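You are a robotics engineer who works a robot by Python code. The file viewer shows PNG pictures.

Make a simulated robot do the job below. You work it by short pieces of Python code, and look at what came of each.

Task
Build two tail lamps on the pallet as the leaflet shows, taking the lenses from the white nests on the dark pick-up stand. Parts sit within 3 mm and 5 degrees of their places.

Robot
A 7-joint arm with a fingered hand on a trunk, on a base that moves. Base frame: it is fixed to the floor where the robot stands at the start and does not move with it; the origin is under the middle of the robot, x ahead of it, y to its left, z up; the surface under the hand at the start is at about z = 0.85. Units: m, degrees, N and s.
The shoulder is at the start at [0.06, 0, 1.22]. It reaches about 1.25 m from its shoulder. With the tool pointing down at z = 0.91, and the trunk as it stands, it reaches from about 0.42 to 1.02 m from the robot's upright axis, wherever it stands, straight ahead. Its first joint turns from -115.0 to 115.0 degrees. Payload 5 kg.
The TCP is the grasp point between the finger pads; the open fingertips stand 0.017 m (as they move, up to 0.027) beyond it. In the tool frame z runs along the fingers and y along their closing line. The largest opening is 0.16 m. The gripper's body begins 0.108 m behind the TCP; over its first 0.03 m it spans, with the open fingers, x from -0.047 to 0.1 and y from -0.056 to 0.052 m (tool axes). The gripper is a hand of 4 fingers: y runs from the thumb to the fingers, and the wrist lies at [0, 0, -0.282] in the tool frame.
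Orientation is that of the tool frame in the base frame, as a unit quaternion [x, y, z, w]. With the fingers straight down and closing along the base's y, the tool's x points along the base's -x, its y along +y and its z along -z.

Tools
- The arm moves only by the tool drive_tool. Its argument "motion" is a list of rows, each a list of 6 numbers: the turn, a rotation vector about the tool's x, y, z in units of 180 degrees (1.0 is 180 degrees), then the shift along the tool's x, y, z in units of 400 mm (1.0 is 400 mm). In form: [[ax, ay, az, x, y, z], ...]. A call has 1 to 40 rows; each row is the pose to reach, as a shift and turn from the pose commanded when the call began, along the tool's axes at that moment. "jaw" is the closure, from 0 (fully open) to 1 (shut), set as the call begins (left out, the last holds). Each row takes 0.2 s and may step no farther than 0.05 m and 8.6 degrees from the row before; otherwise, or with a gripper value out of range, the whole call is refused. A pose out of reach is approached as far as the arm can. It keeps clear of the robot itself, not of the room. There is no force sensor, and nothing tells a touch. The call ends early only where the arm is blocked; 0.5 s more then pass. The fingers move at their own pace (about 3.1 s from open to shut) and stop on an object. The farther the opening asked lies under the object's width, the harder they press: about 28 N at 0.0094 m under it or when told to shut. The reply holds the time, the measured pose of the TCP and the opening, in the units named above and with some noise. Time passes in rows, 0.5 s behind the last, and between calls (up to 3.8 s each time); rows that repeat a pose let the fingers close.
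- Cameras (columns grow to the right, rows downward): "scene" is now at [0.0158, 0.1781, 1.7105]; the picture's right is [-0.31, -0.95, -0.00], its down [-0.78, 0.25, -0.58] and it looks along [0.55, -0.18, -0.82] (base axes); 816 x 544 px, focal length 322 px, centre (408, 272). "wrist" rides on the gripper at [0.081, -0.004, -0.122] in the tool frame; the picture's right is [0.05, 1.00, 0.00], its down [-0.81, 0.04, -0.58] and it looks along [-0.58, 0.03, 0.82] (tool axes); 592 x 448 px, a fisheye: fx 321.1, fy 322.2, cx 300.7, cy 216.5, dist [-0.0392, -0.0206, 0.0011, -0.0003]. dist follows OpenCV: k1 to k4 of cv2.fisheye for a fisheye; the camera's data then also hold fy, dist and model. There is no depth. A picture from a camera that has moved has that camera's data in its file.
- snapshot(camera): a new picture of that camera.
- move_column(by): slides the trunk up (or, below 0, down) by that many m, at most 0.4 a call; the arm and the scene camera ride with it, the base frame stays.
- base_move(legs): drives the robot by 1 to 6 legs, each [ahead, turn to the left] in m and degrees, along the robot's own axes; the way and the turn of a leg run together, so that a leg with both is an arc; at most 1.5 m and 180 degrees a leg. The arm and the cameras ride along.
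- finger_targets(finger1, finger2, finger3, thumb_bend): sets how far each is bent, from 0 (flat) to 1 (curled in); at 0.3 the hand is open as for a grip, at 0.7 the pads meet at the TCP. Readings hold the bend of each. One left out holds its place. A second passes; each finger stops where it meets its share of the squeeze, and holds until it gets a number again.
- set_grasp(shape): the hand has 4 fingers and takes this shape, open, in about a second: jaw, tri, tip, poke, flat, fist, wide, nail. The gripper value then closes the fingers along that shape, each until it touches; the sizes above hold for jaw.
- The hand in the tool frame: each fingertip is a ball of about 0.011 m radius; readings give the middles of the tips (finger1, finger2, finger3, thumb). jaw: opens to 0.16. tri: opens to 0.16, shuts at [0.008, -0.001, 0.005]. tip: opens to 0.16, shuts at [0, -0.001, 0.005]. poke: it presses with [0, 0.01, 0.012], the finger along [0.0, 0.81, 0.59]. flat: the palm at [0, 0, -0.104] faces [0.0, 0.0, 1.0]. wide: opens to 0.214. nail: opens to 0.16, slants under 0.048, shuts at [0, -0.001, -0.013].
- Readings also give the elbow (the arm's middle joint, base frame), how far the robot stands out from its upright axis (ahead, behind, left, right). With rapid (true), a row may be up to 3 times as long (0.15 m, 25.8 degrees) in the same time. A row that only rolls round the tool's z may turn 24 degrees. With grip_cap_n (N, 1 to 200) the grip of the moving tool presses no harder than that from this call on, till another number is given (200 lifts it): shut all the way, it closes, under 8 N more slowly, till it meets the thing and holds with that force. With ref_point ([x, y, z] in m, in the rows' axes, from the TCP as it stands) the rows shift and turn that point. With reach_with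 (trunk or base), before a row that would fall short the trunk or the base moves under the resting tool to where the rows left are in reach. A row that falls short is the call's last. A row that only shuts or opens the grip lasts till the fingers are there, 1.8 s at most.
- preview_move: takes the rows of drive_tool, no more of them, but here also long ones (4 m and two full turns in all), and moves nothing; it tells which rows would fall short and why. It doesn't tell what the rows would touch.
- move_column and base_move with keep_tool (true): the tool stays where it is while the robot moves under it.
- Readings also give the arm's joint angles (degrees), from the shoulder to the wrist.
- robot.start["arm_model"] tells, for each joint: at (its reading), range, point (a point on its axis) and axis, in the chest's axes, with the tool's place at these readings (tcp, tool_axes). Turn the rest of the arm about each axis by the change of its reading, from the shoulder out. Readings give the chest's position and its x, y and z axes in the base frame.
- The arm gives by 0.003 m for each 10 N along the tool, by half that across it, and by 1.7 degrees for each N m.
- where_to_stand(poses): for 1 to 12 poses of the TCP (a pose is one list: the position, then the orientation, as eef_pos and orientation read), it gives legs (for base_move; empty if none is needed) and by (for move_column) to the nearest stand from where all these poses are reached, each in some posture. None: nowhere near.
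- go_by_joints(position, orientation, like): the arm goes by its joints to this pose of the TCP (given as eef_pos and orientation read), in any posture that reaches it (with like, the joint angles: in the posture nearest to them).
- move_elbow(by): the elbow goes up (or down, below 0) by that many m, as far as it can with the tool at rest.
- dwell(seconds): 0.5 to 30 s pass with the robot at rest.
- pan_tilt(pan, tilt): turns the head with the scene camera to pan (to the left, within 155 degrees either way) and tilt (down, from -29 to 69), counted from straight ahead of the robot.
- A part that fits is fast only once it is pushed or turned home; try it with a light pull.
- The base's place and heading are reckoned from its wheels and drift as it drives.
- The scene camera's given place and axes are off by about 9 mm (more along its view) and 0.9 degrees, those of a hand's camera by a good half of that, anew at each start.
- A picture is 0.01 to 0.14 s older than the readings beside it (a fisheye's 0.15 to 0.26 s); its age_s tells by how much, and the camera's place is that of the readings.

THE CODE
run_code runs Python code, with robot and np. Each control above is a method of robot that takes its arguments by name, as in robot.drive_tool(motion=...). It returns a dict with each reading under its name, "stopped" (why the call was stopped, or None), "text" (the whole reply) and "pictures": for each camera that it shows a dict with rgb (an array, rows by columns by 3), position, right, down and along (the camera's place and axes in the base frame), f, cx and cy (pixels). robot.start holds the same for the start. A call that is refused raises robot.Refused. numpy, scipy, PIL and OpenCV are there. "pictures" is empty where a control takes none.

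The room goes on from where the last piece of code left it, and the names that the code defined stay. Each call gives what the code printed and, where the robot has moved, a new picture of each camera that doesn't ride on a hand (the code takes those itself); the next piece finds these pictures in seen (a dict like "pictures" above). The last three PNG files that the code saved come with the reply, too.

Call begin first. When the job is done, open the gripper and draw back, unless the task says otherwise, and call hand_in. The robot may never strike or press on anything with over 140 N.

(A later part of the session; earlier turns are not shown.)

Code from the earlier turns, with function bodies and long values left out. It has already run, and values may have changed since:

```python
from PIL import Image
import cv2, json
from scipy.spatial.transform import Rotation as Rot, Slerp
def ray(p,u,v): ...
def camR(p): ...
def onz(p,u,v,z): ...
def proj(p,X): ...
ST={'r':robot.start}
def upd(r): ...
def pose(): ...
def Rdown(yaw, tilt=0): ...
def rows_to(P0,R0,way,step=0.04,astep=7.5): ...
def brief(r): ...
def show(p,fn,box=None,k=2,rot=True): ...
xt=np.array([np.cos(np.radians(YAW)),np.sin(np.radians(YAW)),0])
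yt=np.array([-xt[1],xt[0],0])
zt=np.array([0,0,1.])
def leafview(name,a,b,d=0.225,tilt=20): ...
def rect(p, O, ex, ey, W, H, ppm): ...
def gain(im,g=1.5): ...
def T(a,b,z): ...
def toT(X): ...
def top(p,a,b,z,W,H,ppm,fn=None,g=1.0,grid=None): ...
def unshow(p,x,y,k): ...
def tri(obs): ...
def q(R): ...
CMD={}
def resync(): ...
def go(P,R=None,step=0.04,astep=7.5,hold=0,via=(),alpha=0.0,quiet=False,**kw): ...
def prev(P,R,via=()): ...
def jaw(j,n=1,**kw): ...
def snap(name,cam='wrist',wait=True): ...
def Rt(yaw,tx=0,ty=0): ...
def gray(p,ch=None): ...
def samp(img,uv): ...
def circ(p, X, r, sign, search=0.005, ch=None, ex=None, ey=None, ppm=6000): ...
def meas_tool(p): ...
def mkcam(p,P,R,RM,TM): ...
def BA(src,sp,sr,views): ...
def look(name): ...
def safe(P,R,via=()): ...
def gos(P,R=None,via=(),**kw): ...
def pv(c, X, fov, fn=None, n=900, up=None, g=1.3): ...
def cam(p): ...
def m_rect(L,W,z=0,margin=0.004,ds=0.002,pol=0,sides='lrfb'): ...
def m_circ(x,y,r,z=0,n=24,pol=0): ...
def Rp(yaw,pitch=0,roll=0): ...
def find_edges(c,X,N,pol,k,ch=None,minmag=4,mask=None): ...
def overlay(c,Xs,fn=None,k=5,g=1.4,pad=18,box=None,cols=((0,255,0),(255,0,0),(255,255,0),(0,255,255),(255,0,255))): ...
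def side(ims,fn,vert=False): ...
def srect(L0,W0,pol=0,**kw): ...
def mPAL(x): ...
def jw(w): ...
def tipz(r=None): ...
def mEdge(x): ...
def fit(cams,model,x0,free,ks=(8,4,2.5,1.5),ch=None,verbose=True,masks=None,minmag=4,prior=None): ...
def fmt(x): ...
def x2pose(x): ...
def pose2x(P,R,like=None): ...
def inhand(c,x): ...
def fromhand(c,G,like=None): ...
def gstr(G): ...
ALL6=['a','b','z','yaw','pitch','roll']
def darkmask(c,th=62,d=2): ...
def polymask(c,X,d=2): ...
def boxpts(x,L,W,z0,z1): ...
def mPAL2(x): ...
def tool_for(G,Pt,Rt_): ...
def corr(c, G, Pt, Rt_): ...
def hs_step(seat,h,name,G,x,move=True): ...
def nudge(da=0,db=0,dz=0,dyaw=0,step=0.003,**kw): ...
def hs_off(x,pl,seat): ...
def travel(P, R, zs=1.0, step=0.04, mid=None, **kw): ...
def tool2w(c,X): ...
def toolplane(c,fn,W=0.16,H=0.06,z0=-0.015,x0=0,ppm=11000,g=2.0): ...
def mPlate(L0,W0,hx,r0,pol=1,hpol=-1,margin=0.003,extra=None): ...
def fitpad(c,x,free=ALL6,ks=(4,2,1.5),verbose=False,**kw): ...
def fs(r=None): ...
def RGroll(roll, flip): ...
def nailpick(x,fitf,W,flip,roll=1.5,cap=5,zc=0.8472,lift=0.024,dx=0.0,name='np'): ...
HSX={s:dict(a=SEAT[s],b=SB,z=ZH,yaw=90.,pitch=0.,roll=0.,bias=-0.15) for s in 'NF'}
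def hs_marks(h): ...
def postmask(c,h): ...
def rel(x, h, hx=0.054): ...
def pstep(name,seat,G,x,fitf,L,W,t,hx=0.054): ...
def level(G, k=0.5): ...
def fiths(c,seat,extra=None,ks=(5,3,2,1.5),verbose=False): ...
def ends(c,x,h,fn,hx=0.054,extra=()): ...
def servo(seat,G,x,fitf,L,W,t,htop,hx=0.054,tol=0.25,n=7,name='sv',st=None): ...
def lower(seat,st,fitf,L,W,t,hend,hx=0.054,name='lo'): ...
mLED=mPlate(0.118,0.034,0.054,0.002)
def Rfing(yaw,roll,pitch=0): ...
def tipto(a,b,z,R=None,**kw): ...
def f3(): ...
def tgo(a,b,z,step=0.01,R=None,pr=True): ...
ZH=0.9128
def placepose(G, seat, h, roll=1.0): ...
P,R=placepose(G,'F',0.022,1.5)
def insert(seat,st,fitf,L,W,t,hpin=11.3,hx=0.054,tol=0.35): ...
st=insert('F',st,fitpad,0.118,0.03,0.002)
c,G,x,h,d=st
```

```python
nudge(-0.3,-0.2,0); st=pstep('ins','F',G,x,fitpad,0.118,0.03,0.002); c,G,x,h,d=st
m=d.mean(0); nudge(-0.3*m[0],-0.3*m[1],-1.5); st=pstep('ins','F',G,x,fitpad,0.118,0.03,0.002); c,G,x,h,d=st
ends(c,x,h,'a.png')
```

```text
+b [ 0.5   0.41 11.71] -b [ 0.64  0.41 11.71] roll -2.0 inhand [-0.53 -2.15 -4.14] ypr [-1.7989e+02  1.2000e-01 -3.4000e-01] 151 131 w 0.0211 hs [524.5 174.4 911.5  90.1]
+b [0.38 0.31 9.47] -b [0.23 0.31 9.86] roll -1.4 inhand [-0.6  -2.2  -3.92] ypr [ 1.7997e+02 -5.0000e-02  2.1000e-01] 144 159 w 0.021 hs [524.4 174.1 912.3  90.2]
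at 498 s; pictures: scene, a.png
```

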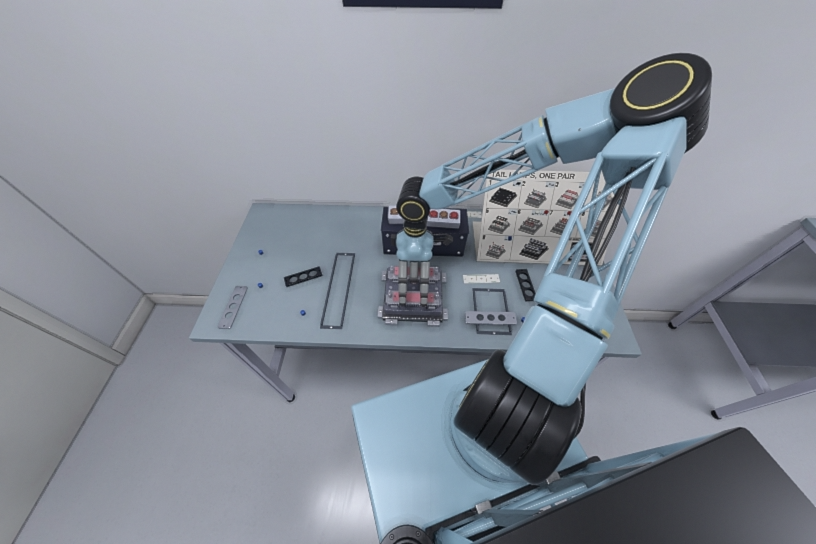

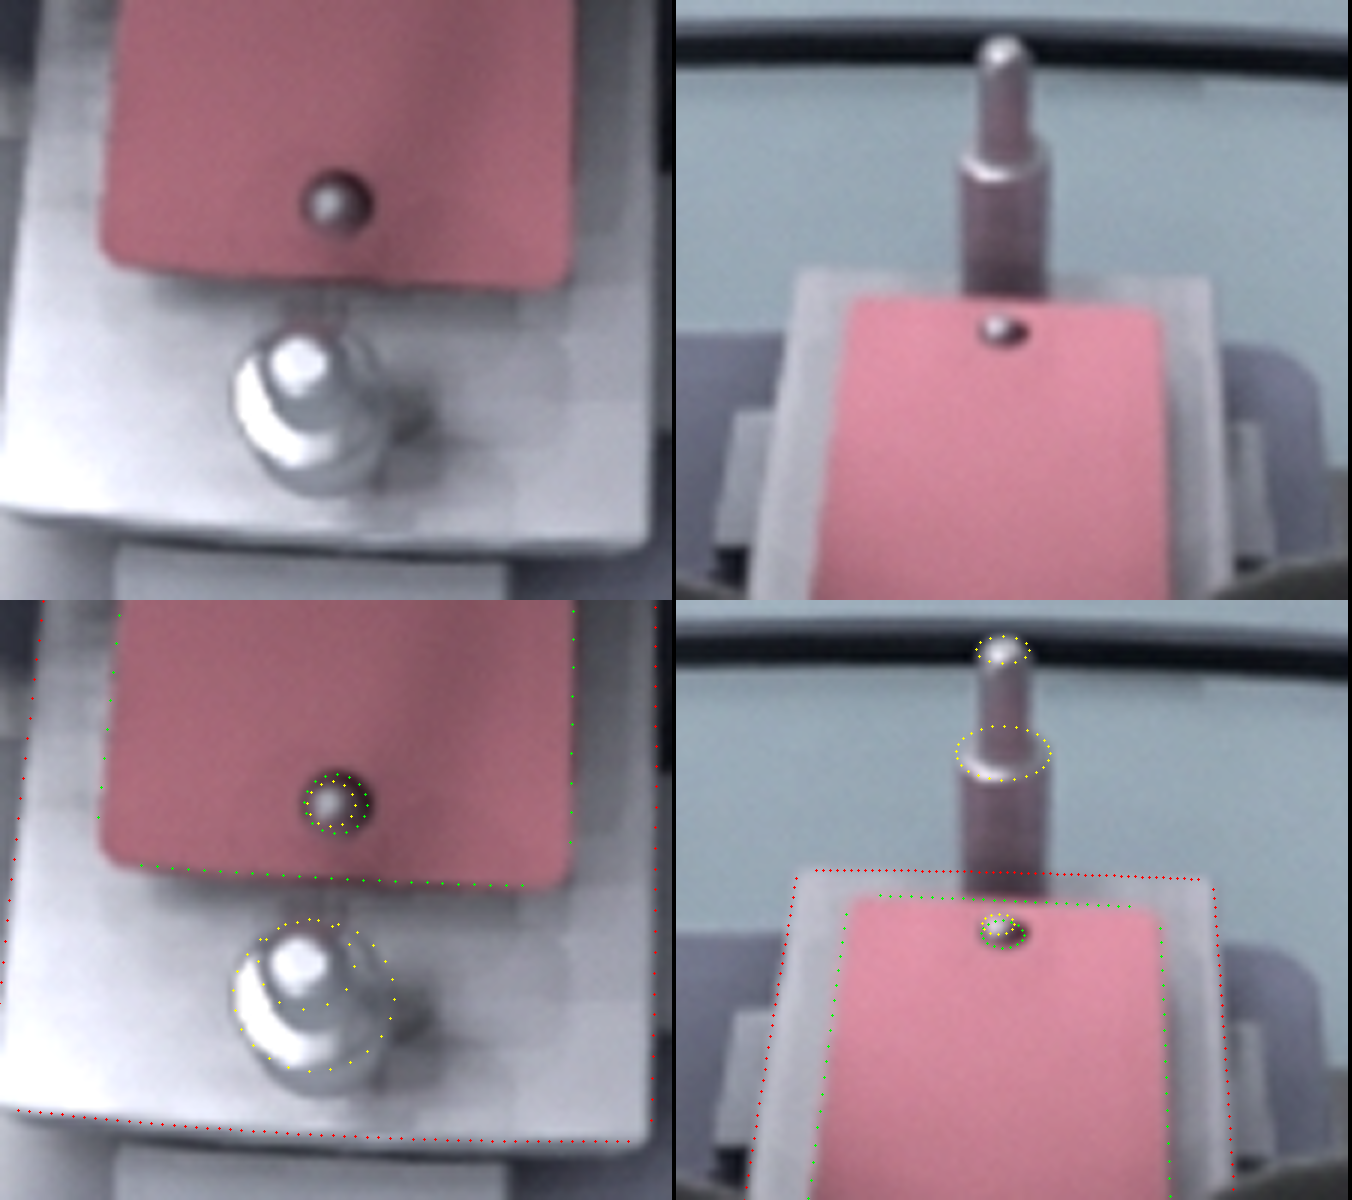

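```python
c,G,x,h,d=lower('F',st,fitpad,0.118,0.03,0.002,3.2); fs()
jaw(jw(0.034),3); fs(); go(CMD['P']+0.02*zt,step=0.006); go(T(0.48,0.175,1.0),Rt(90))
c=look('p2done'); ims=[]
for s in 'NF':
    x=fitpad(c,dict(a=HSX[s]['a'],b=HSX[s]['b'],z=ZH+0.002,yaw=90,bias=0.03),['a','b','z','yaw']); h=fiths(c,s,polymask(c,boxpts(x,.118,.03,0,-.002))); print(s,rel(x,h).round(2).tolist(),fmt(h))
show(gain(c['rgb'],1.3),'a.png',box=(150,0,450,300),k=5)
```

```text
+b [-0.32 -0.05  5.58] -b [-0.39 -0.05  5.83] roll -1.6 inhand [-0.69 -2.25 -3.81] ypr [-1.7995e+02  4.0000e-02  5.0000e-02] 148 155 w 0.021 hs [524.6 174.4 912.3  90.2]
+b [-0.22  0.16  2.17] -b [-0.25  0.16  2.31] roll -1.7 inhand [-0.89 -2.19 -3.59] ypr [-1.7993e+02  5.0000e-02 -6.0000e-02] 143 175 w 0.021 hs [524.8 174.8 912.8  90.2]
t 500.3 w 0.021 [0.12, 0.71, 0.12, 0.54] yz [(112.6, -6.6), (19.8, -10.8), (112.7, -6.9), (-25.5, -14.1)]
t 502.1 w 0.0332 [0.02, 0.66, 0.01, 0.51] yz [(124.2, -15.0), (28.0, -10.2), (125.2, -14.5), (-30.4, -13.9)]
N [[-0.99, 0.65, 2.44], [-0.72, 0.65, 2.44]] pitch=0.00 roll=0.00 bias=-0.15 a=436.43 b=173.48 z=911.19 yaw=90.05 | inl 237/308 rms 0.19
F [[0.1, 0.82, -1.22], [0.28, 0.82, -1.22]] pitch=0.00 roll=0.00 bias=-0.15 a=524.75 b=173.67 z=912.85 yaw=90.16 | inl 241/308 rms 0.16
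at 505 s; pictures: scene, a.png
```

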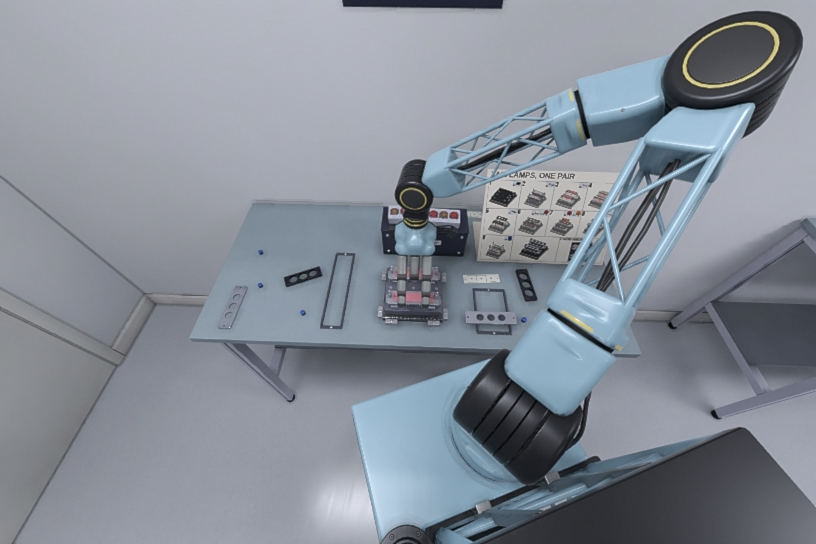

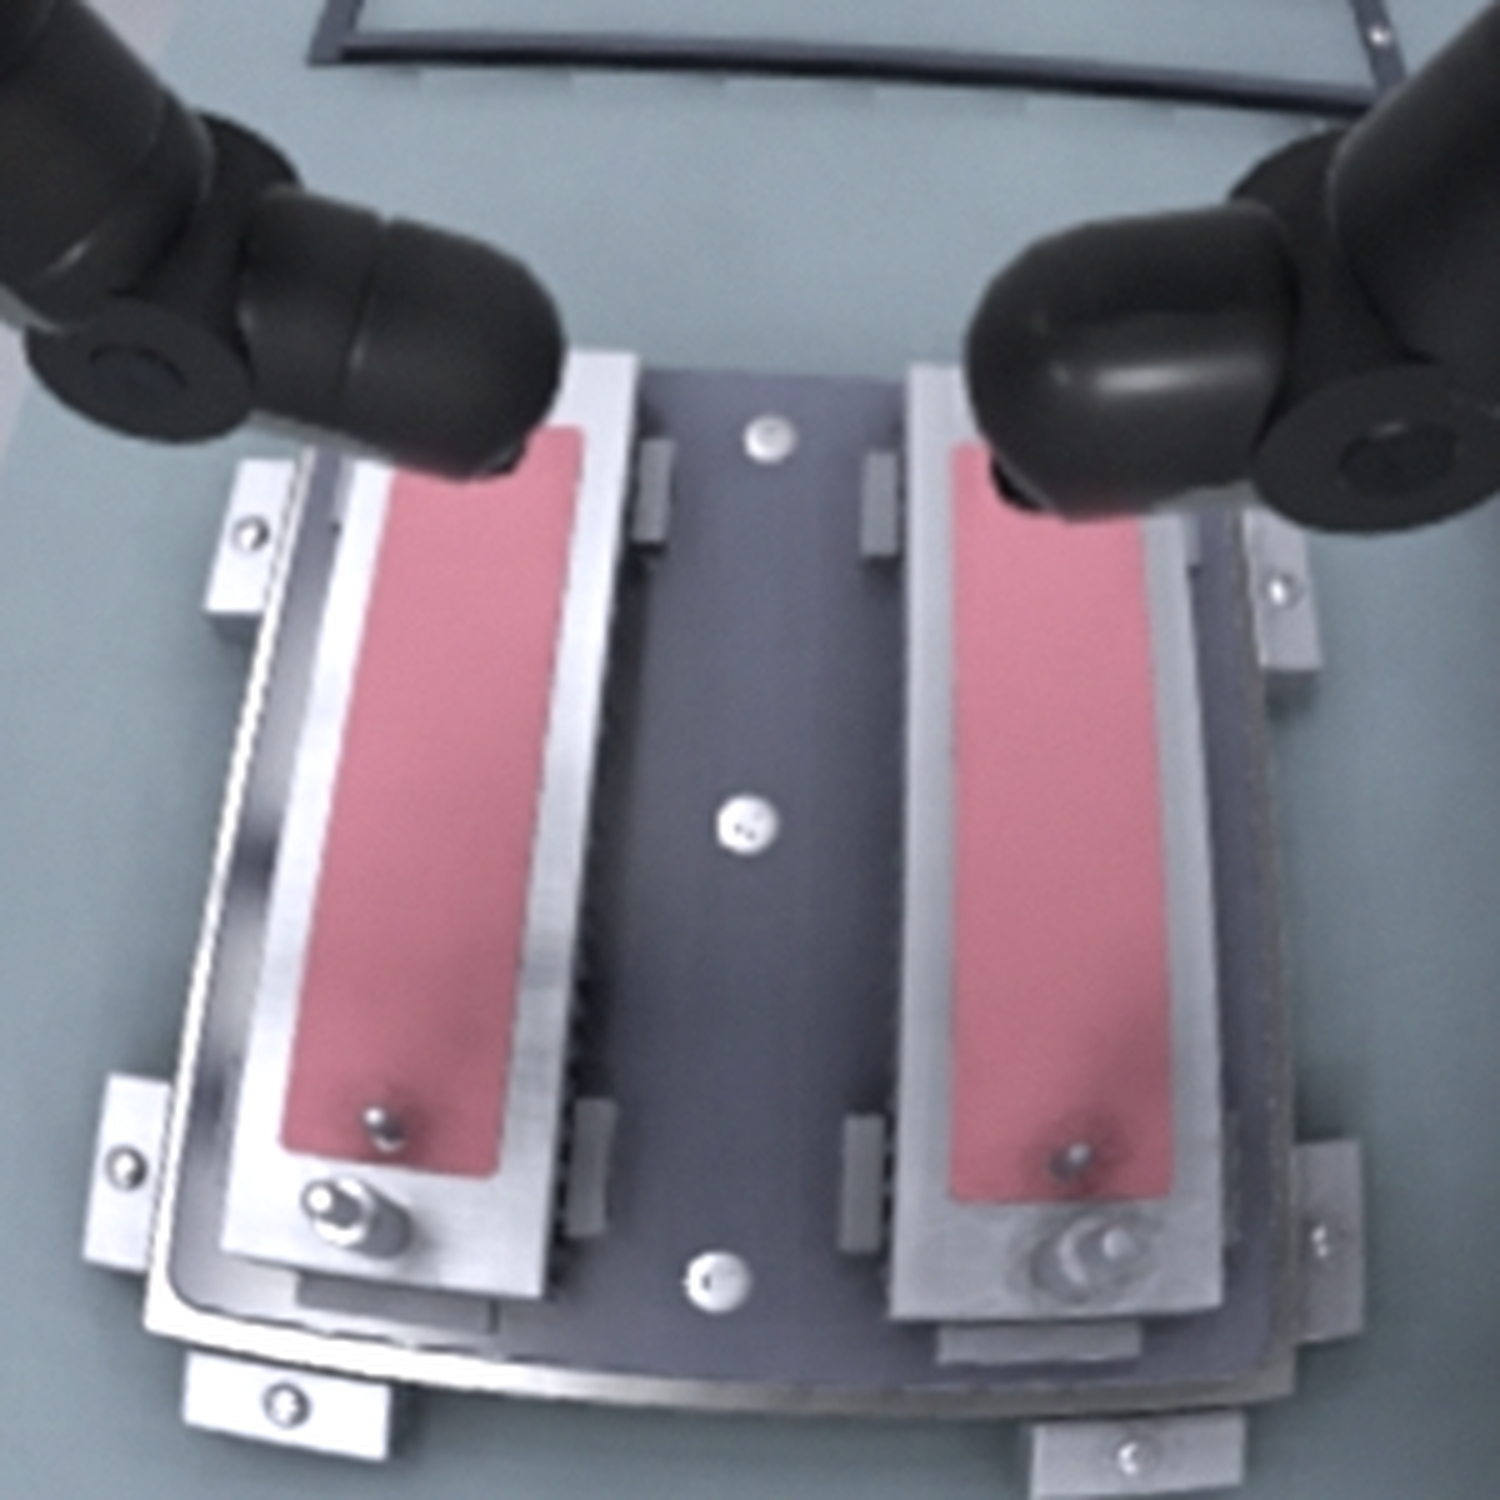

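```python
def mHOLD(x):
    R0=m_rect(0.12,0.036,pol=0,margin=0.004); R0[:,0]*=x['L']/0.12; R0[:,1]*=x['W']/0.036
    return np.vstack([R0]+[m_circ(s*0.032,0,x['R'],0,32,0) for s in(-1,0,1)]+[m_circ(s*0.054,0,x['r'],0,16,-1) for s in(-1,1)])
for n in('k1side','h1a','t1'):
    c=cam(n); oo=[circ(c,T(a,b,0.857),0.002,-1,0.005) for a,b in((0.586,-0.186),(0.479,-0.196))]
    print(n,[None if o is None else (toT(o[0]).round(4),round(o[2],2)) for o in oo])
obs=[[],[]]
for n in('k1side','h1a','s7','s8','h1p','h1g2'):
    c=cam(n)
    for i,(a,b) in enumerate(((0.586,-0.186),(0.479,-0.196))):
        o=circ(c,T(a,b,0.857),0.002,-1,0.005)
        if o and o[2]>0.6: obs[i].append((c,o[1]))
for o in obs: X,e=tri(o); print(toT(X).round(4),e)
c=cam('k1side'); 
o=[circ(c,T(a,b,0.857),0.002,-1,0.005)[0] for a,b in((0.586,-0.186),(0.479,-0.196))]
im=top(c,0.532,-0.19,0.857,0.07,0.14,9000,None,2.5,0.01)
O=(o[0]+o[1])/2; ex=(o[0]-o[1])/np.linalg.norm(o[0]-o[1]); ey=np.cross(zt,ex); print(np.linalg.norm(o[0]-o[1]))
im2=gain(rect(c,O+0.018*ey-0.003*zt,-ex,-zt,0.14,0.03,9000),2.5).copy()
for z in range(-16,11,2): y=int((0.012-z/1000)*9000); cv2.line(im2,(0,y),(260,y),(255,255,0),1); cv2.putText(im2,str(z),(3,y-3),0,0.4,(255,0,0),1)
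Image.fromarray(im).save('a.png'); Image.fromarray(im2).save('b.png')
```

```text
k1side [(array([ 0.5891, -0.1854,  0.857 ]), 0.97), (array([ 0.4784, -0.197 ,  0.857 ]), 0.98)]
h1a [(array([ 0.5889, -0.1809,  0.857 ]), 0.96), (array([ 0.4798, -0.1926,  0.857 ]), 0.97)]
t1 [None, None]
[ 0.5869 -0.183   0.8603] [array([-0.3, -0.4]), array([0.2, 2.4]), array([0.6, 0.3]), array([ 0.8, -0.4])]
[ 0.4792 -0.1943  0.861 ] [array([0.4, 0.3]), array([0.8, 2.6]), array([0.7, 0.1]), array([ 1.2, -0.2]), array([-1.5,  0.1]), array([ 0.2, -0.2])]
0.1112323752637088
at 505 s; pictures: a.png, b.png
```

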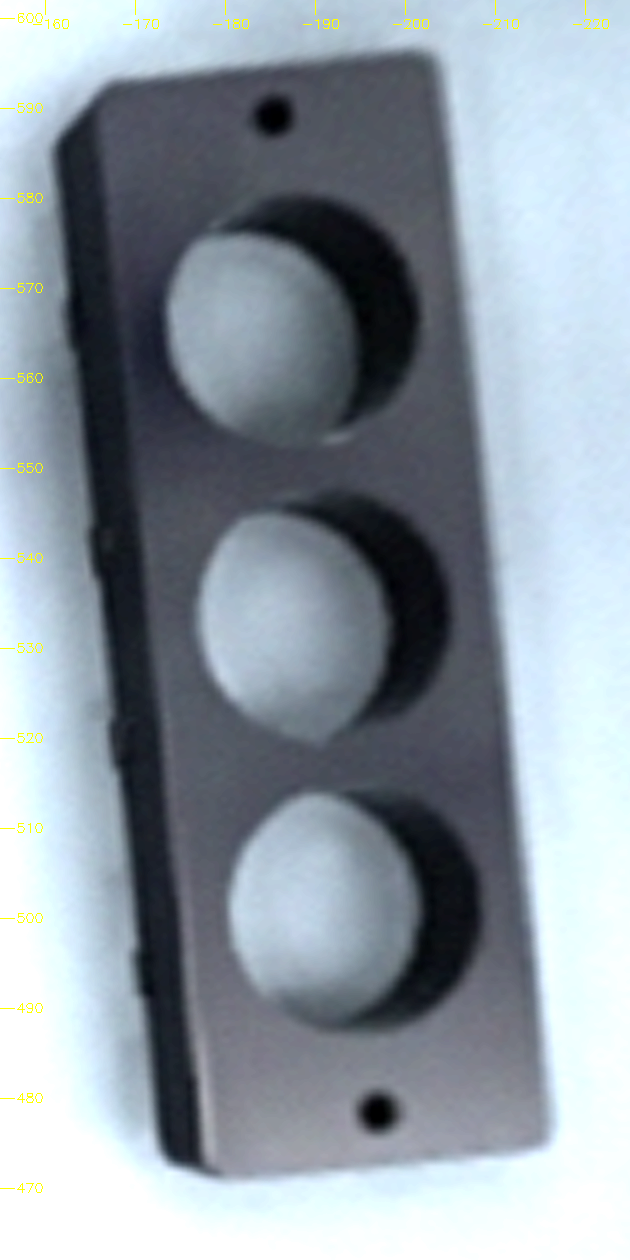

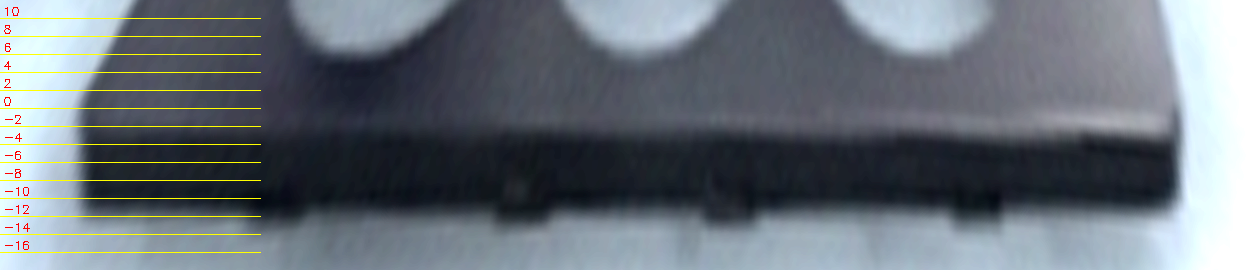

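```python
def fithold(c,x,free=ALL6,ks=(4,2,1.5),verbose=False,**kw): return fit([c],mHOLD,x,free,ks=ks,verbose=verbose,minmag=1.5,**kw)
go(T(0.50,0.10,1.03),Rt(20))
upd(robot.set_grasp(shape='jaw')); jaw(jw(0.055),3,grip_cap_n=10)
gos(T(0.50,-0.188,0.97),Rt(6),via=[(T(0.50,-0.188,1.03),Rt(6))]); c0=look('k1a')
gos(T(0.533,-0.188,0.91),Rt(6)); c=look('k1b'); brief(ST['r'])
K1=dict(a=0.533,b=-0.1887,z=0.8605,yaw=6,L=0.12,W=0.037,R=0.013,r=0.002)
K1=fithold(c,K1,['a','b','yaw'],ks=(6,3,2),verbose=True)
K1=fithold(c,K1,['a','b','z','yaw','L','W','R','r'],ks=(2,1.5),verbose=True)
overlay(c,K1['_X'],'a.png',k=5,g=2.2);
```

```text
t 515.5 pos [0.4327, -0.3617, 0.91] q [0.124, 0.992, 0.0, 0.0] w 0.0555 stop None J [88.3, 50.4, 54.5, 125.1, -67.1, 42.9, -62.1]
pitch=0.00 roll=0.00 bias=0.00 a=533.46 b=-189.38 z=860.50 yaw=6.26 L=120.00 W=37.00 R=13.00 r=2.00 | inl 125/300 rms 0.33
pitch=0.00 roll=0.00 bias=0.00 a=532.17 b=-189.36 z=863.19 yaw=6.03 L=119.23 W=37.33 R=13.08 r=1.94 | inl 227/300 rms 0.28
at 515 s; pictures: scene, a.png
```

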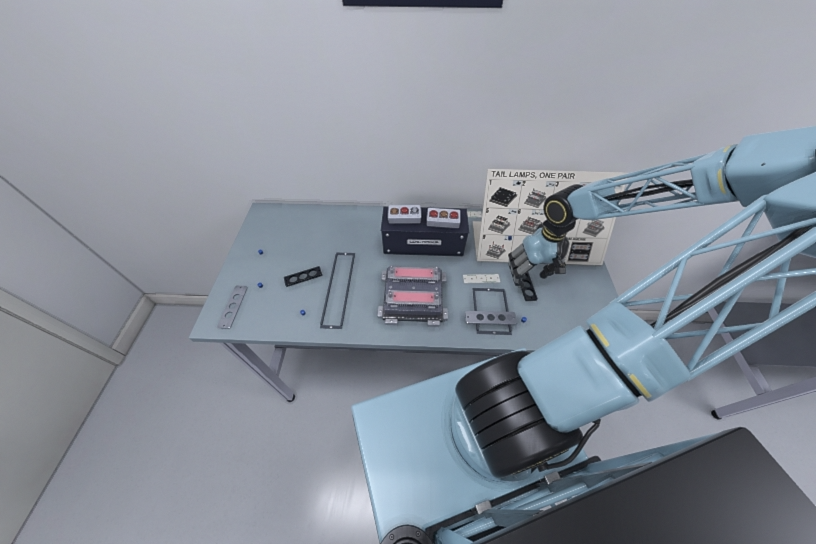

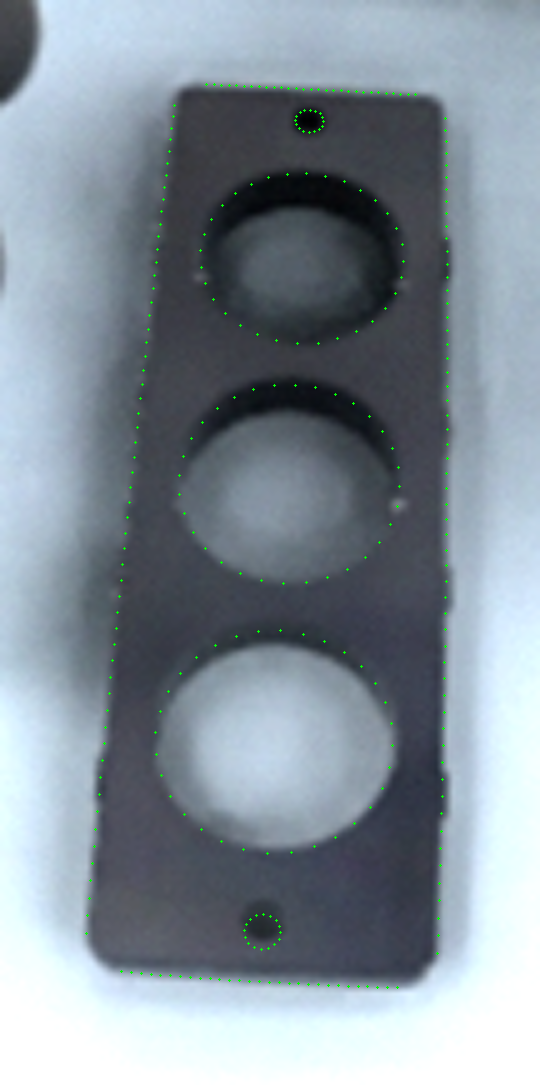

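```python
def thick(M,cl,t,hole=False):
    # use the lower edge where the wall faces the camera (cl = camera in part frame)
    M=M.copy(); v=((cl[None,:2]-M[:,:2])*M[:,3:5]).sum(1)
    f=(v<0) if hole else (v>0)
    M[f,2]-=t; return M,f
def mkHOLD(c,x0,tops=True):
    P,R=x2pose(x0); cl=R.inv().apply(c['position']-P)
    R0=m_rect(0.12,0.037,pol=-1,margin=0.005); _,fr=thick(R0,cl,0)
    C=[m_circ(s*0.032,0,0.013,0,40,1) for s in(-1,0,1)]; F=[thick(k,cl,0,True)[1] for k in C]
    dep=[np.abs(((cl[None,:2]-k[:,:2])*k[:,3:5]).sum(1))/cl[2]*0.01 for k in C]
    def f(x):
        M=R0.copy(); M[:,0]*=x['L']/0.12; M[:,1]*=x['W']/0.037; M[fr,2]=-x['t']; out=[M]
        for s,ff,dd in zip((-1,0,1),F,dep):
            K=m_circ(s*0.032,0,x['R'],0,40,1); K2=K[ff&(dd>0.0015)].copy(); K2[:,6]=-1
            K[ff,2]=-x['t']; out+=[K[~ff|(dd>0.002)]]+([K2] if tops else [])
        out+=[m_circ(s*0.054,0,x['r'],0,16,-1) for s in(-1,1)]
        return np.vstack(out)
    return f
def fithold(c,x,free=ALL6,ks=(4,2,1.5),verbose=False,**kw): return fit([c],mkHOLD(c,x),x,free,ks=ks,verbose=verbose,minmag=1.2,**kw)
ims=[]
for cc in (c,cam('k1side')):
    K=dict(a=0.533,b=-0.1887,z=0.8605,yaw=6,L=0.12,W=0.037,R=0.013,r=0.002,t=0.009)
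    K=fithold(cc,K,['a','b','yaw'],ks=(6,3,2))
    K=fithold(cc,K,['a','b','z','yaw','L','W','R','r','t'],ks=(3,2,1.5,1.5),verbose=True)
    ims.append(overlay(cc,K['_X'],None,k=5,g=2.2))
    if cc is c: K1=K
side(ims,'a.png');
```

```text
pitch=0.00 roll=0.00 bias=0.00 a=533.85 b=-189.18 z=860.75 yaw=5.99 L=119.73 W=37.89 R=13.65 r=2.26 t=8.99 | inl 291/357 rms 0.22
pitch=0.00 roll=0.00 bias=0.00 a=532.56 b=-187.83 z=861.63 yaw=6.05 L=119.64 W=37.43 R=13.59 r=1.94 t=8.95 | inl 337/366 rms 0.16
at 515 s; pictures: a.png
```

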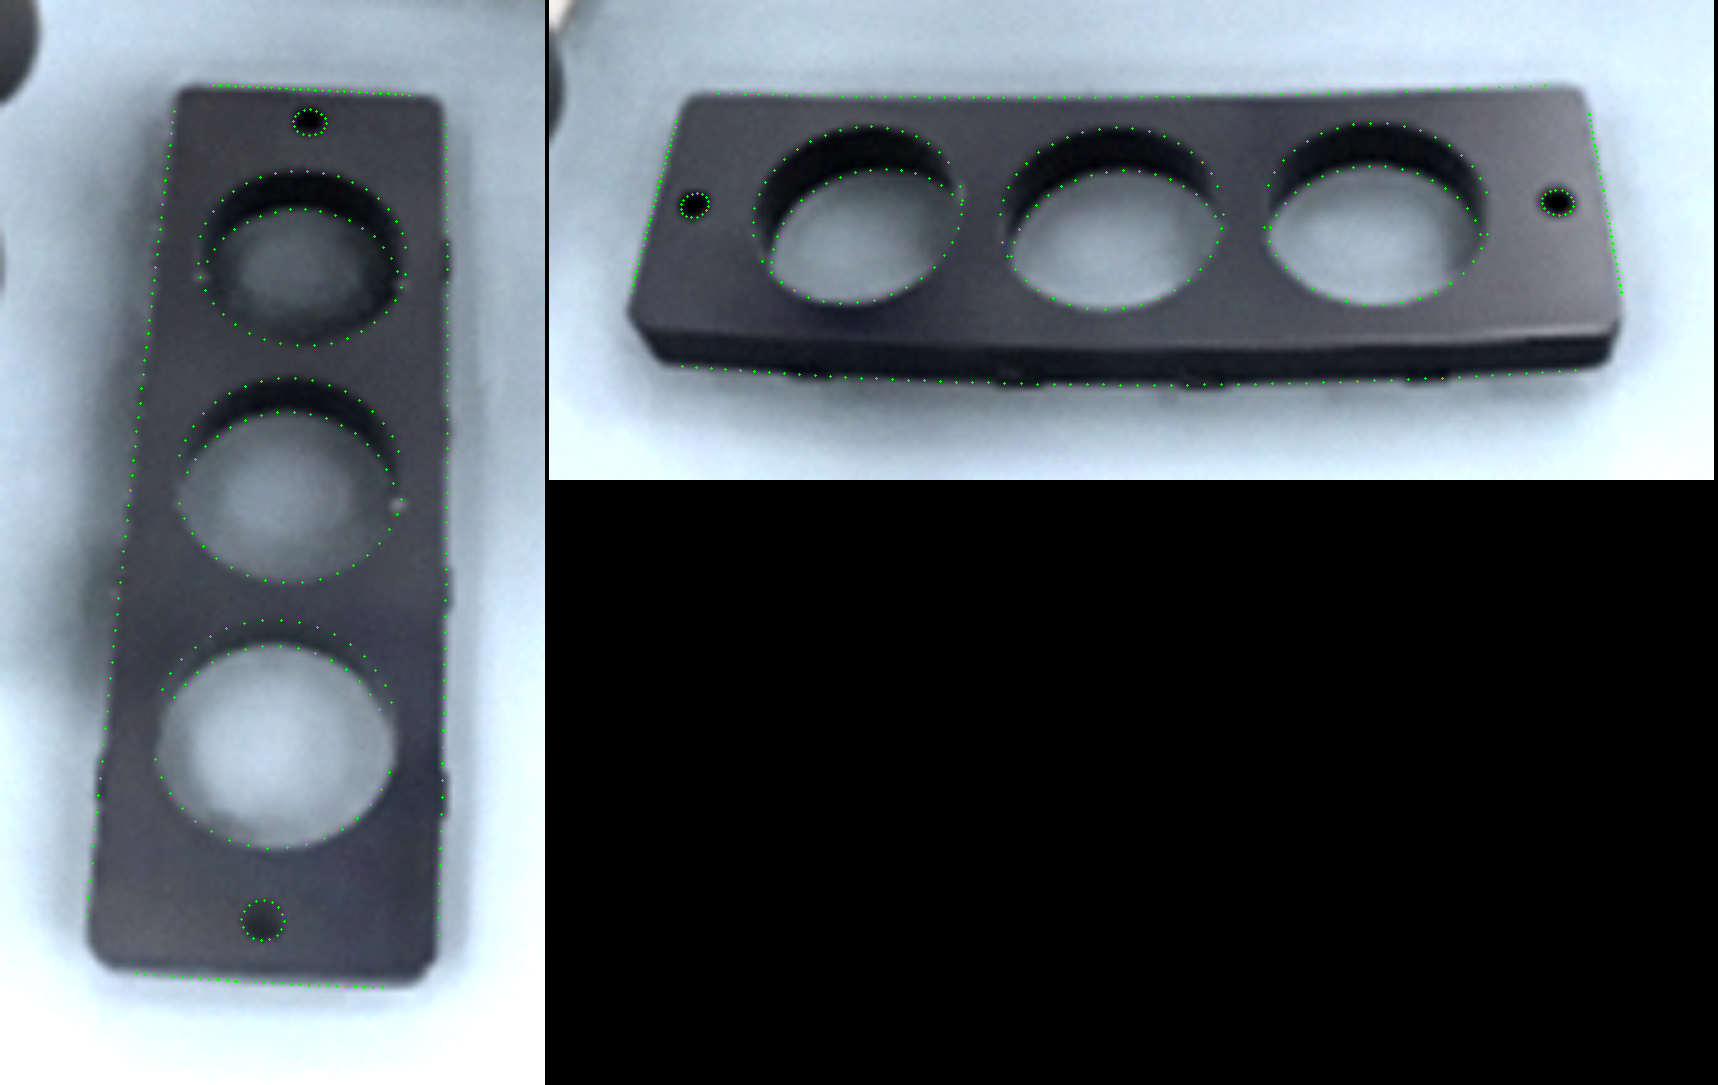

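```python
HD=dict(L=0.120,W=0.038,R=0.0135,r=0.0021,t=0.009,bias=0.15)
x=dict(K1); x.update(HD); x['z']=0.8605
def jawpick(x,fitf,flip,zc,roll=2.4,cap=10,lift=0.012,name='jp',dy=-0.001):
    Gt=(np.array([0,dy,0]),RGroll(roll,flip))
    for i,h in enumerate((0.012,0.003)):
        c=look(name); x=fitf(c,dict(x,pitch=0,roll=0),['a','b','z','yaw'],ks=(6,4,2,1.5))
        P,R=corr(c,Gt,*x2pose(x))
        if i: P=CMD['P']+0.7*(P-CMD['P']); R=CMD['R']
        P[2]=zc+h; go(P,R,step=0.01)
    P=CMD['P'].copy(); P[2]=zc; go(P,step=0.003)
    c=look(name); x=fitf(c,x,['a','b','z','yaw']); print('down',gstr(inhand(c,x)),ST['r']['eef_pos'][2]); fs()
    jaw(1,3,grip_cap_n=cap); fs()
    c=look(name+'g'); x=fitf(c,x,ALL6,ks=(6,4,2,1.5),verbose=True); G=inhand(c,x); print('shut',gstr(G)); fs()
    go(CMD['P']+lift*zt,step=0.004)
    c=look(name+'l'); x=fitf(c,fromhand(c,G,x),ALL6,ks=(8,4,2,1.5),verbose=True); G=inhand(c,x); print('up',gstr(G)); fs()
    return c,x,G
c,x,G=jawpick(x,fithold,0,0.8665,cap=8)
overlay(c,x['_X'],'a.png',k=2.5,g=1.8,box=(0,0,592,448));
```

```text
down inhand [ 0.75 -0.7   8.5 ] ypr [ 0.15  0.12 -1.74] 0.8692
t 519.3 w 0.0553 [0.56, 0.56, 0.56, 0.56] yz [(37.2, 6.6), (37.7, 5.7), (38.2, 6.2), (-39.8, 3.9)]
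t 521.5 w 0.0334 [0.65, 0.65, 0.65, 0.59] yz [(21.7, 6.0), (21.0, 5.1), (21.2, 6.1), (-36.0, 4.0)]
pitch=-0.35 roll=-1.08 bias=0.15 a=533.22 b=-189.61 z=859.90 yaw=5.59 L=120.00 W=38.00 R=13.50 r=2.10 t=9.00 | inl 100/362 rms 0.23
shut inhand [ 0.73 -1.08  9.52] ypr [-0.28 -0.23 -2.88]
t 522.0 w 0.0334 [0.65, 0.65, 0.65, 0.59] yz [(21.7, 6.0), (21.0, 5.1), (21.2, 6.1), (-36.0, 4.0)]
pitch=0.22 roll=0.26 bias=0.15 a=533.41 b=-193.10 z=869.42 yaw=6.28 L=120.00 W=38.00 R=13.50 r=2.10 t=9.00 | inl 237/363 rms 0.28
up inhand [ 0.88 -5.95  8.66] ypr [ 0.23  0.35 -2.19]
t 523.5 w 0.0329 [0.65, 0.65, 0.65, 0.59] yz [(21.7, 6.0), (22.1, 6.1), (22.3, 5.7), (-34.2, 3.9)]
at 523 s; pictures: scene, a.png
```

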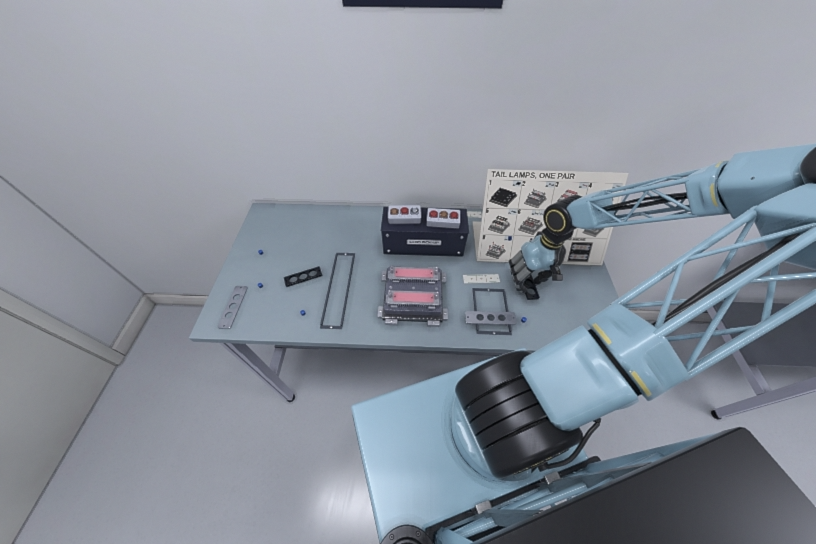

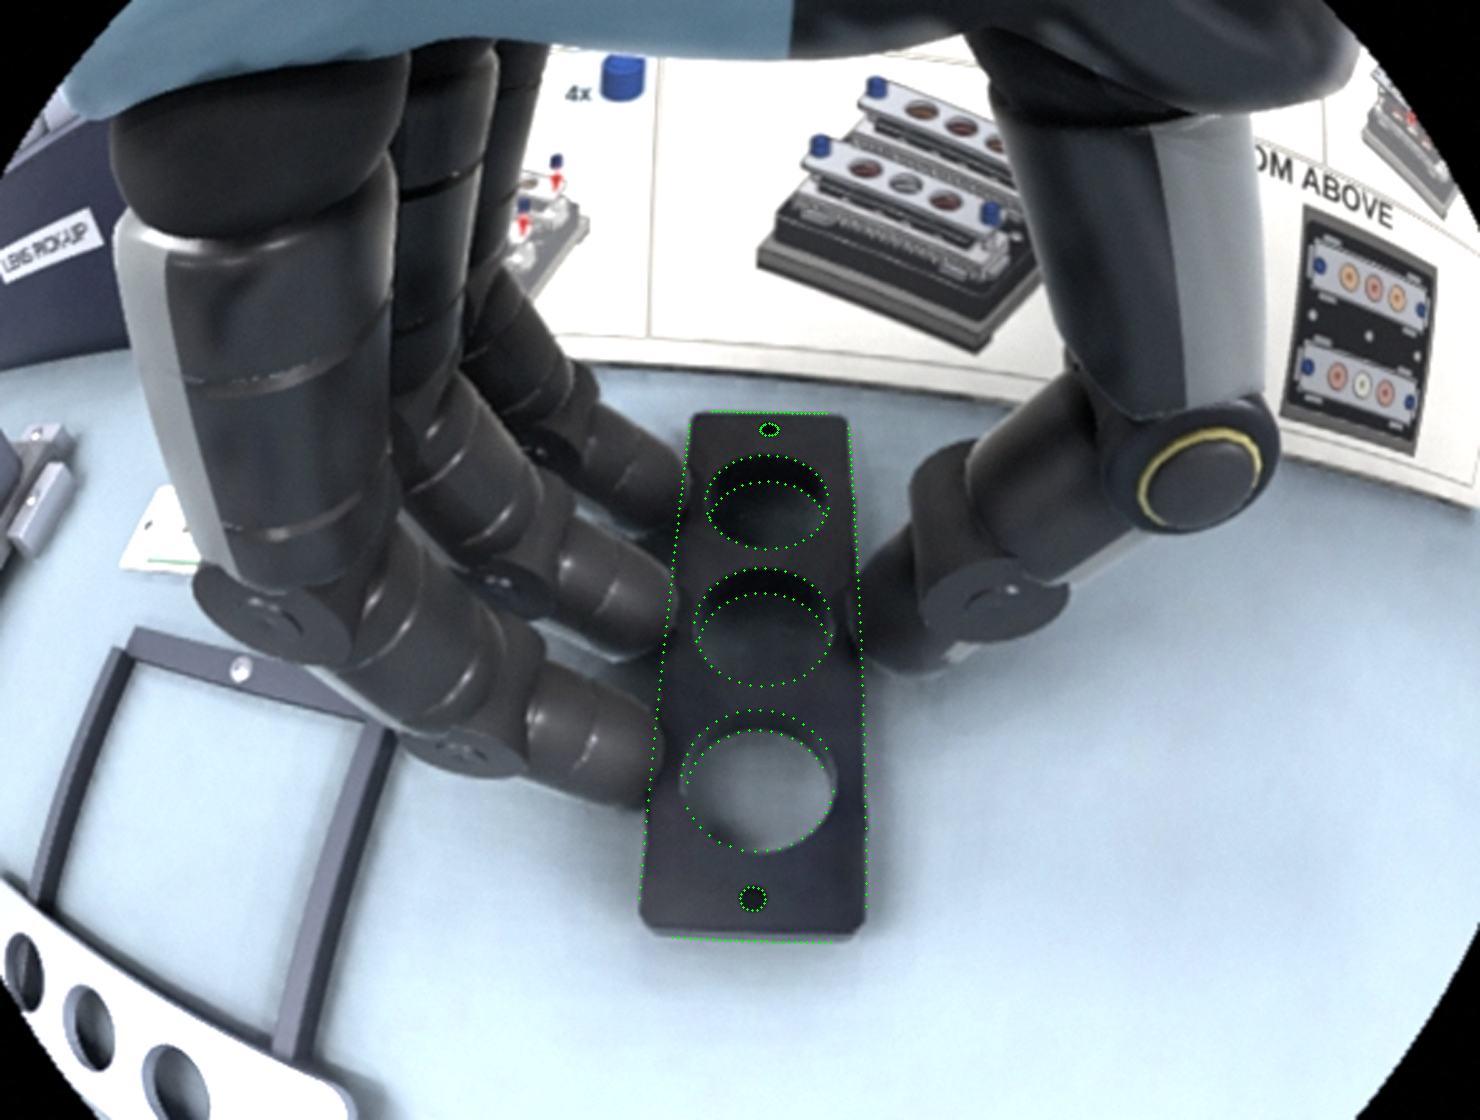

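```python
P,R=tool_for(G,T(0.49,-0.40,0.870),Rp(0)); gos(P,R,step=0.02)
c=look('k1c'); x=fithold(c,fromhand(c,G,x),ks=(8,4,2,1.5),verbose=True); G=inhand(c,x); print(gstr(G))
nudge(0,0,(0.8605-x['z'])*1000); jaw(jw(0.052),3); go(CMD['P']+0.06*zt,step=0.015)
c=look('k1d'); K1=fithold(c,dict(x,z=0.8605,pitch=0,roll=0),['a','b','z','yaw'],ks=(8,4,2,1.5),verbose=True)
jaw(jw(0.008),2)
travel(T(0.545,-0.048,0.93),Rt(-86),0.97); c=look('b1a'); fs(); brief(ST['r'])
CHL=(0.6,0.4,0)
def fitled(c,x,free=ALL6,ks=(4,2,1.5),verbose=False,**kw): return fit([c],mLED,x,free,ch=CHL,ks=ks,verbose=verbose,**kw)
B1=fitled(c,dict(a=0.5548,b=-0.0478,z=0.852,yaw=94),['a','b','yaw'],verbose=True)
overlay(c,B1['_X'],'a.png',k=2.5,g=1.3,box=(0,0,592,448));
```

```text
pitch=-0.01 roll=-0.19 bias=0.15 a=490.39 b=-399.07 z=869.69 yaw=-0.05 L=120.00 W=38.00 R=13.50 r=2.10 t=9.00 | inl 251/364 rms 0.26
inhand [ 0.83 -5.87  8.9 ] ypr [ 0.21  0.26 -2.26]
pitch=0.00 roll=0.00 bias=0.15 a=491.03 b=-400.04 z=860.66 yaw=0.01 L=120.00 W=38.00 R=13.50 r=2.10 t=9.00 | inl 278/351 rms 0.24
t 539.1 w 0.0088 [0.68, 0.68, 0.68, 0.68] yz [(14.5, 6.3), (14.5, 5.7), (13.0, 5.6), (-15.8, 4.2)]
t 539.1 pos [0.4934, -0.2376, 0.9305] q [0.8, 0.599, -0.002, 0.001] w 0.0088 stop None J [44.3, 31.8, 18.3, 128.8, -26.1, 22.7, 11.9]
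pitch=0.00 roll=0.00 bias=0.00 a=554.32 b=-46.13 z=852.00 yaw=93.98 | inl 113/204 rms 0.23
at 539 s; pictures: scene, a.png
```

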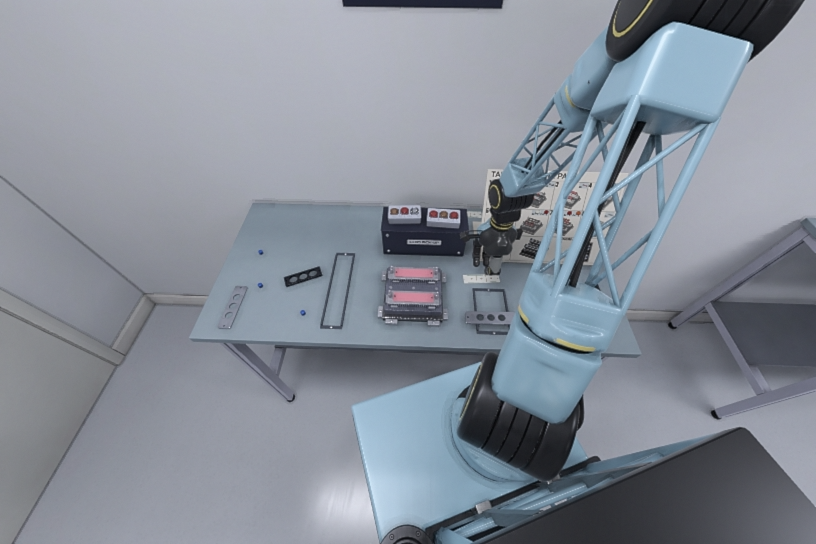

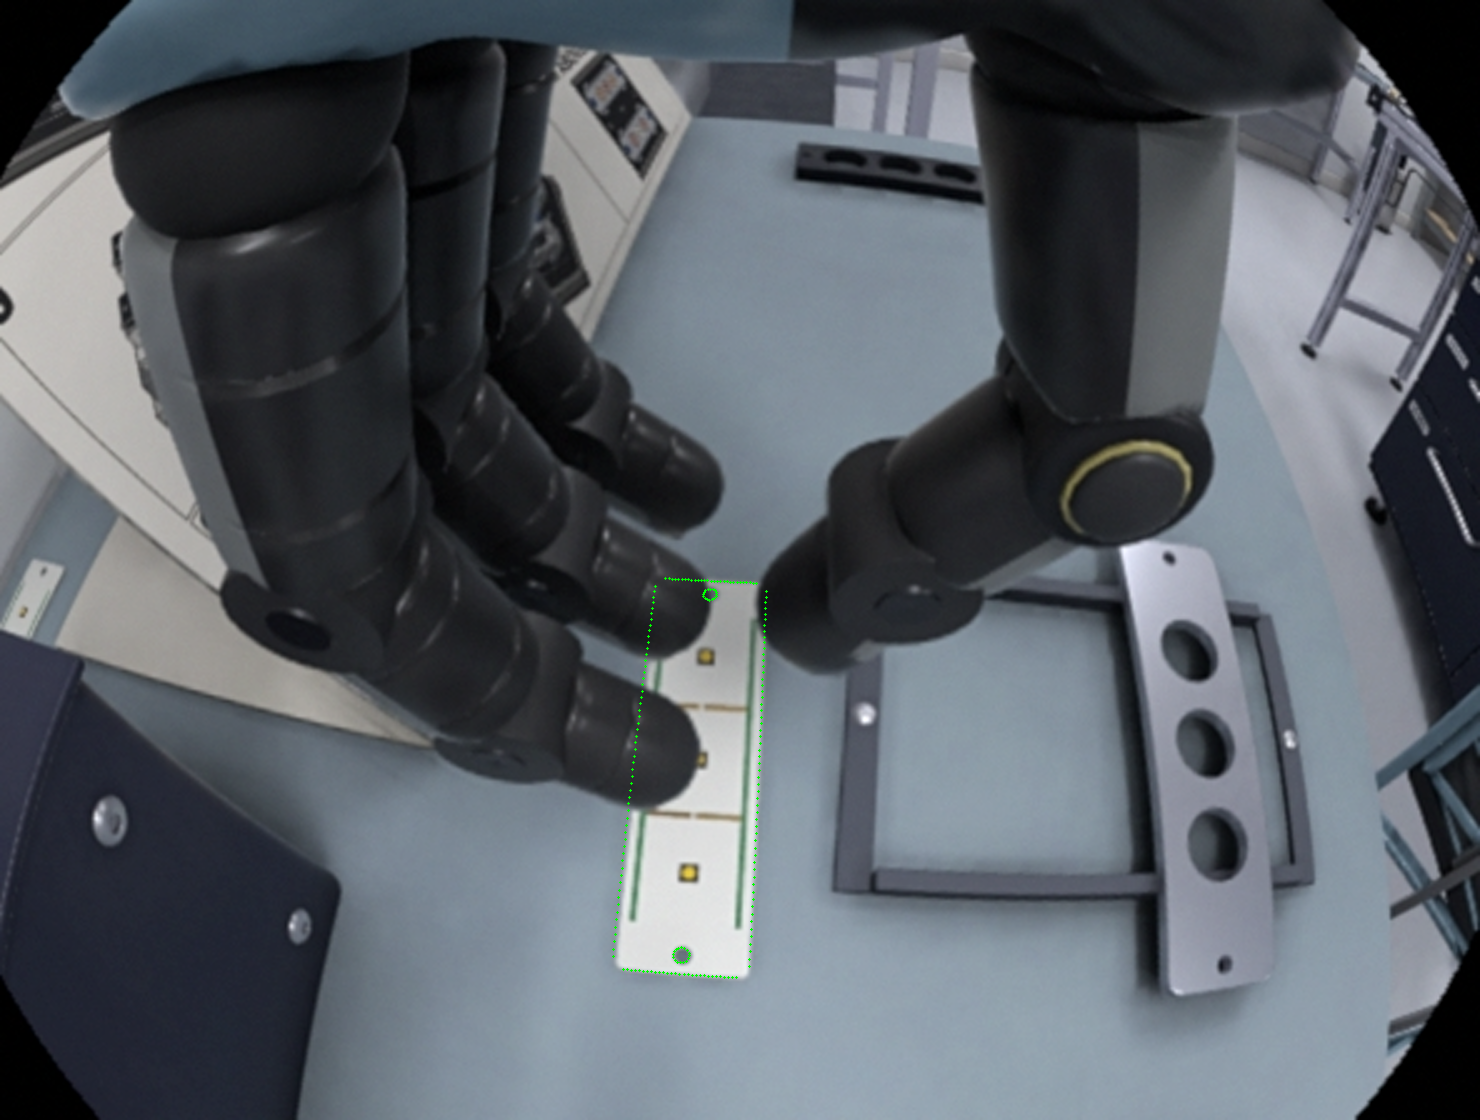

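```python
R=Rt(-86,1.0); print(R.apply([0,1,0])[2])
P=T(B1['a'],-0.0475,0)+R.apply([-0.016,-0.012,0]); P[2]=0.876; go(P,R,step=0.012)
def err(): return (toT(np.array(ST['r']['eef_pos'])-CMD['P'])*1000).round(1)
for z in (0.871,0.8695,0.868):
    P[2]=z; go(P.copy(),step=0.003); upd(robot.dwell(seconds=0.5)); print(z,err())
    if err()[2]>1.2: break
c=look('tt'); x=fitled(c,B1,['a','b','yaw'],masks=[darkmask(c,70,3)],verbose=True)
go(CMD['P']-0.03*yt,step=0.005); print(err())
c=look('tt'); a=top(c,0.555,-0.07,0.852,0.24,0.14,3800,'a.png',1.3,0.02)
```

```text
-0.01745240643728352
0.871 [0.8 1.1 0.4]
0.8695 [ 0.6 -0.3  1.2]
0.868 [0.5 0.6 3.2]
pitch=0.00 roll=0.00 bias=0.00 a=553.47 b=-47.04 z=852.00 yaw=93.95 | inl 81/204 rms 0.20
[ 1.5 -0.1  2.5]
at 547 s; pictures: scene, a.png
```

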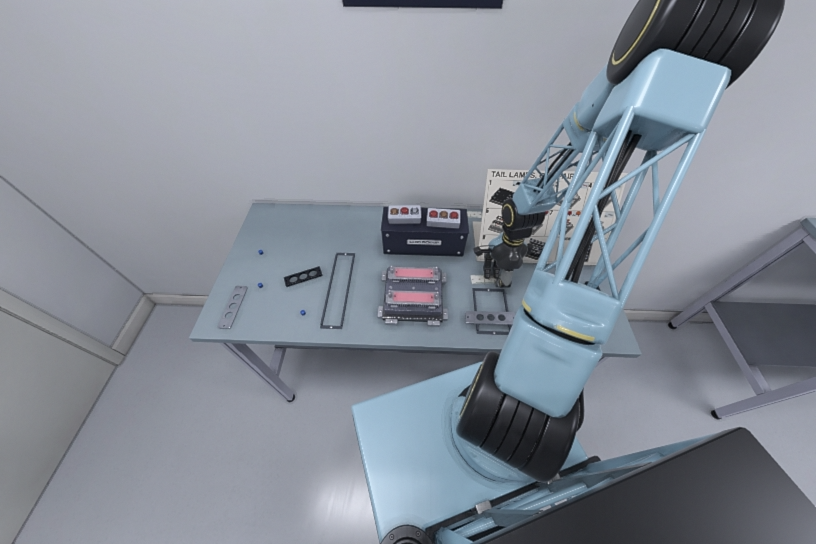

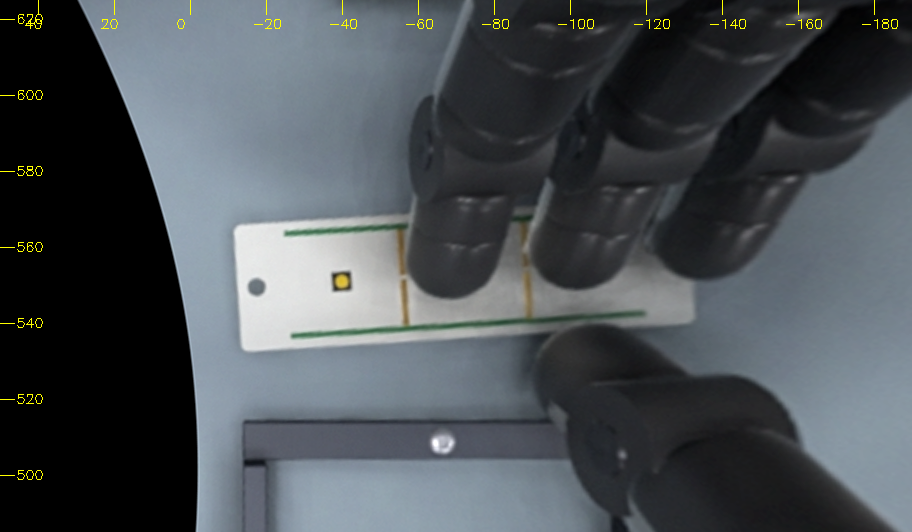

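```python
go(CMD['P']+0.0008*zt-0.09*yt,step=0.006); c=look('tt'); a=top(c,0.555,-0.17,0.852,0.24,0.14,2500,None,1.3,0.02); print(err())
go(CMD['P']-0.095*yt,step=0.006); c=look('tt'); b=top(c,0.555,-0.26,0.852,0.24,0.14,2500,None,1.3,0.02); print(err())
go(CMD['P']-0.11*xt,step=0.006); c=look('tt'); d_=top(c,0.45,-0.26,0.852,0.24,0.14,2500,None,1.3,0.02); print(err())
side([a,b,d_],'a.png')
go(CMD['P']+0.07*zt,step=0.015); upd(robot.set_grasp(shape='nail')); jaw(jw(0.044),3,grip_cap_n=5)
c=look('b1b'); top(c,0.46,-0.28,0.852,0.32,0.3,2500,'b.png',1.3,0.02);
```

```text
[1.2 0.  0.4]
[0.4 0.6 1.2]
[1.  0.2 1.1]
at 566 s; pictures: scene, a.png, b.png
```

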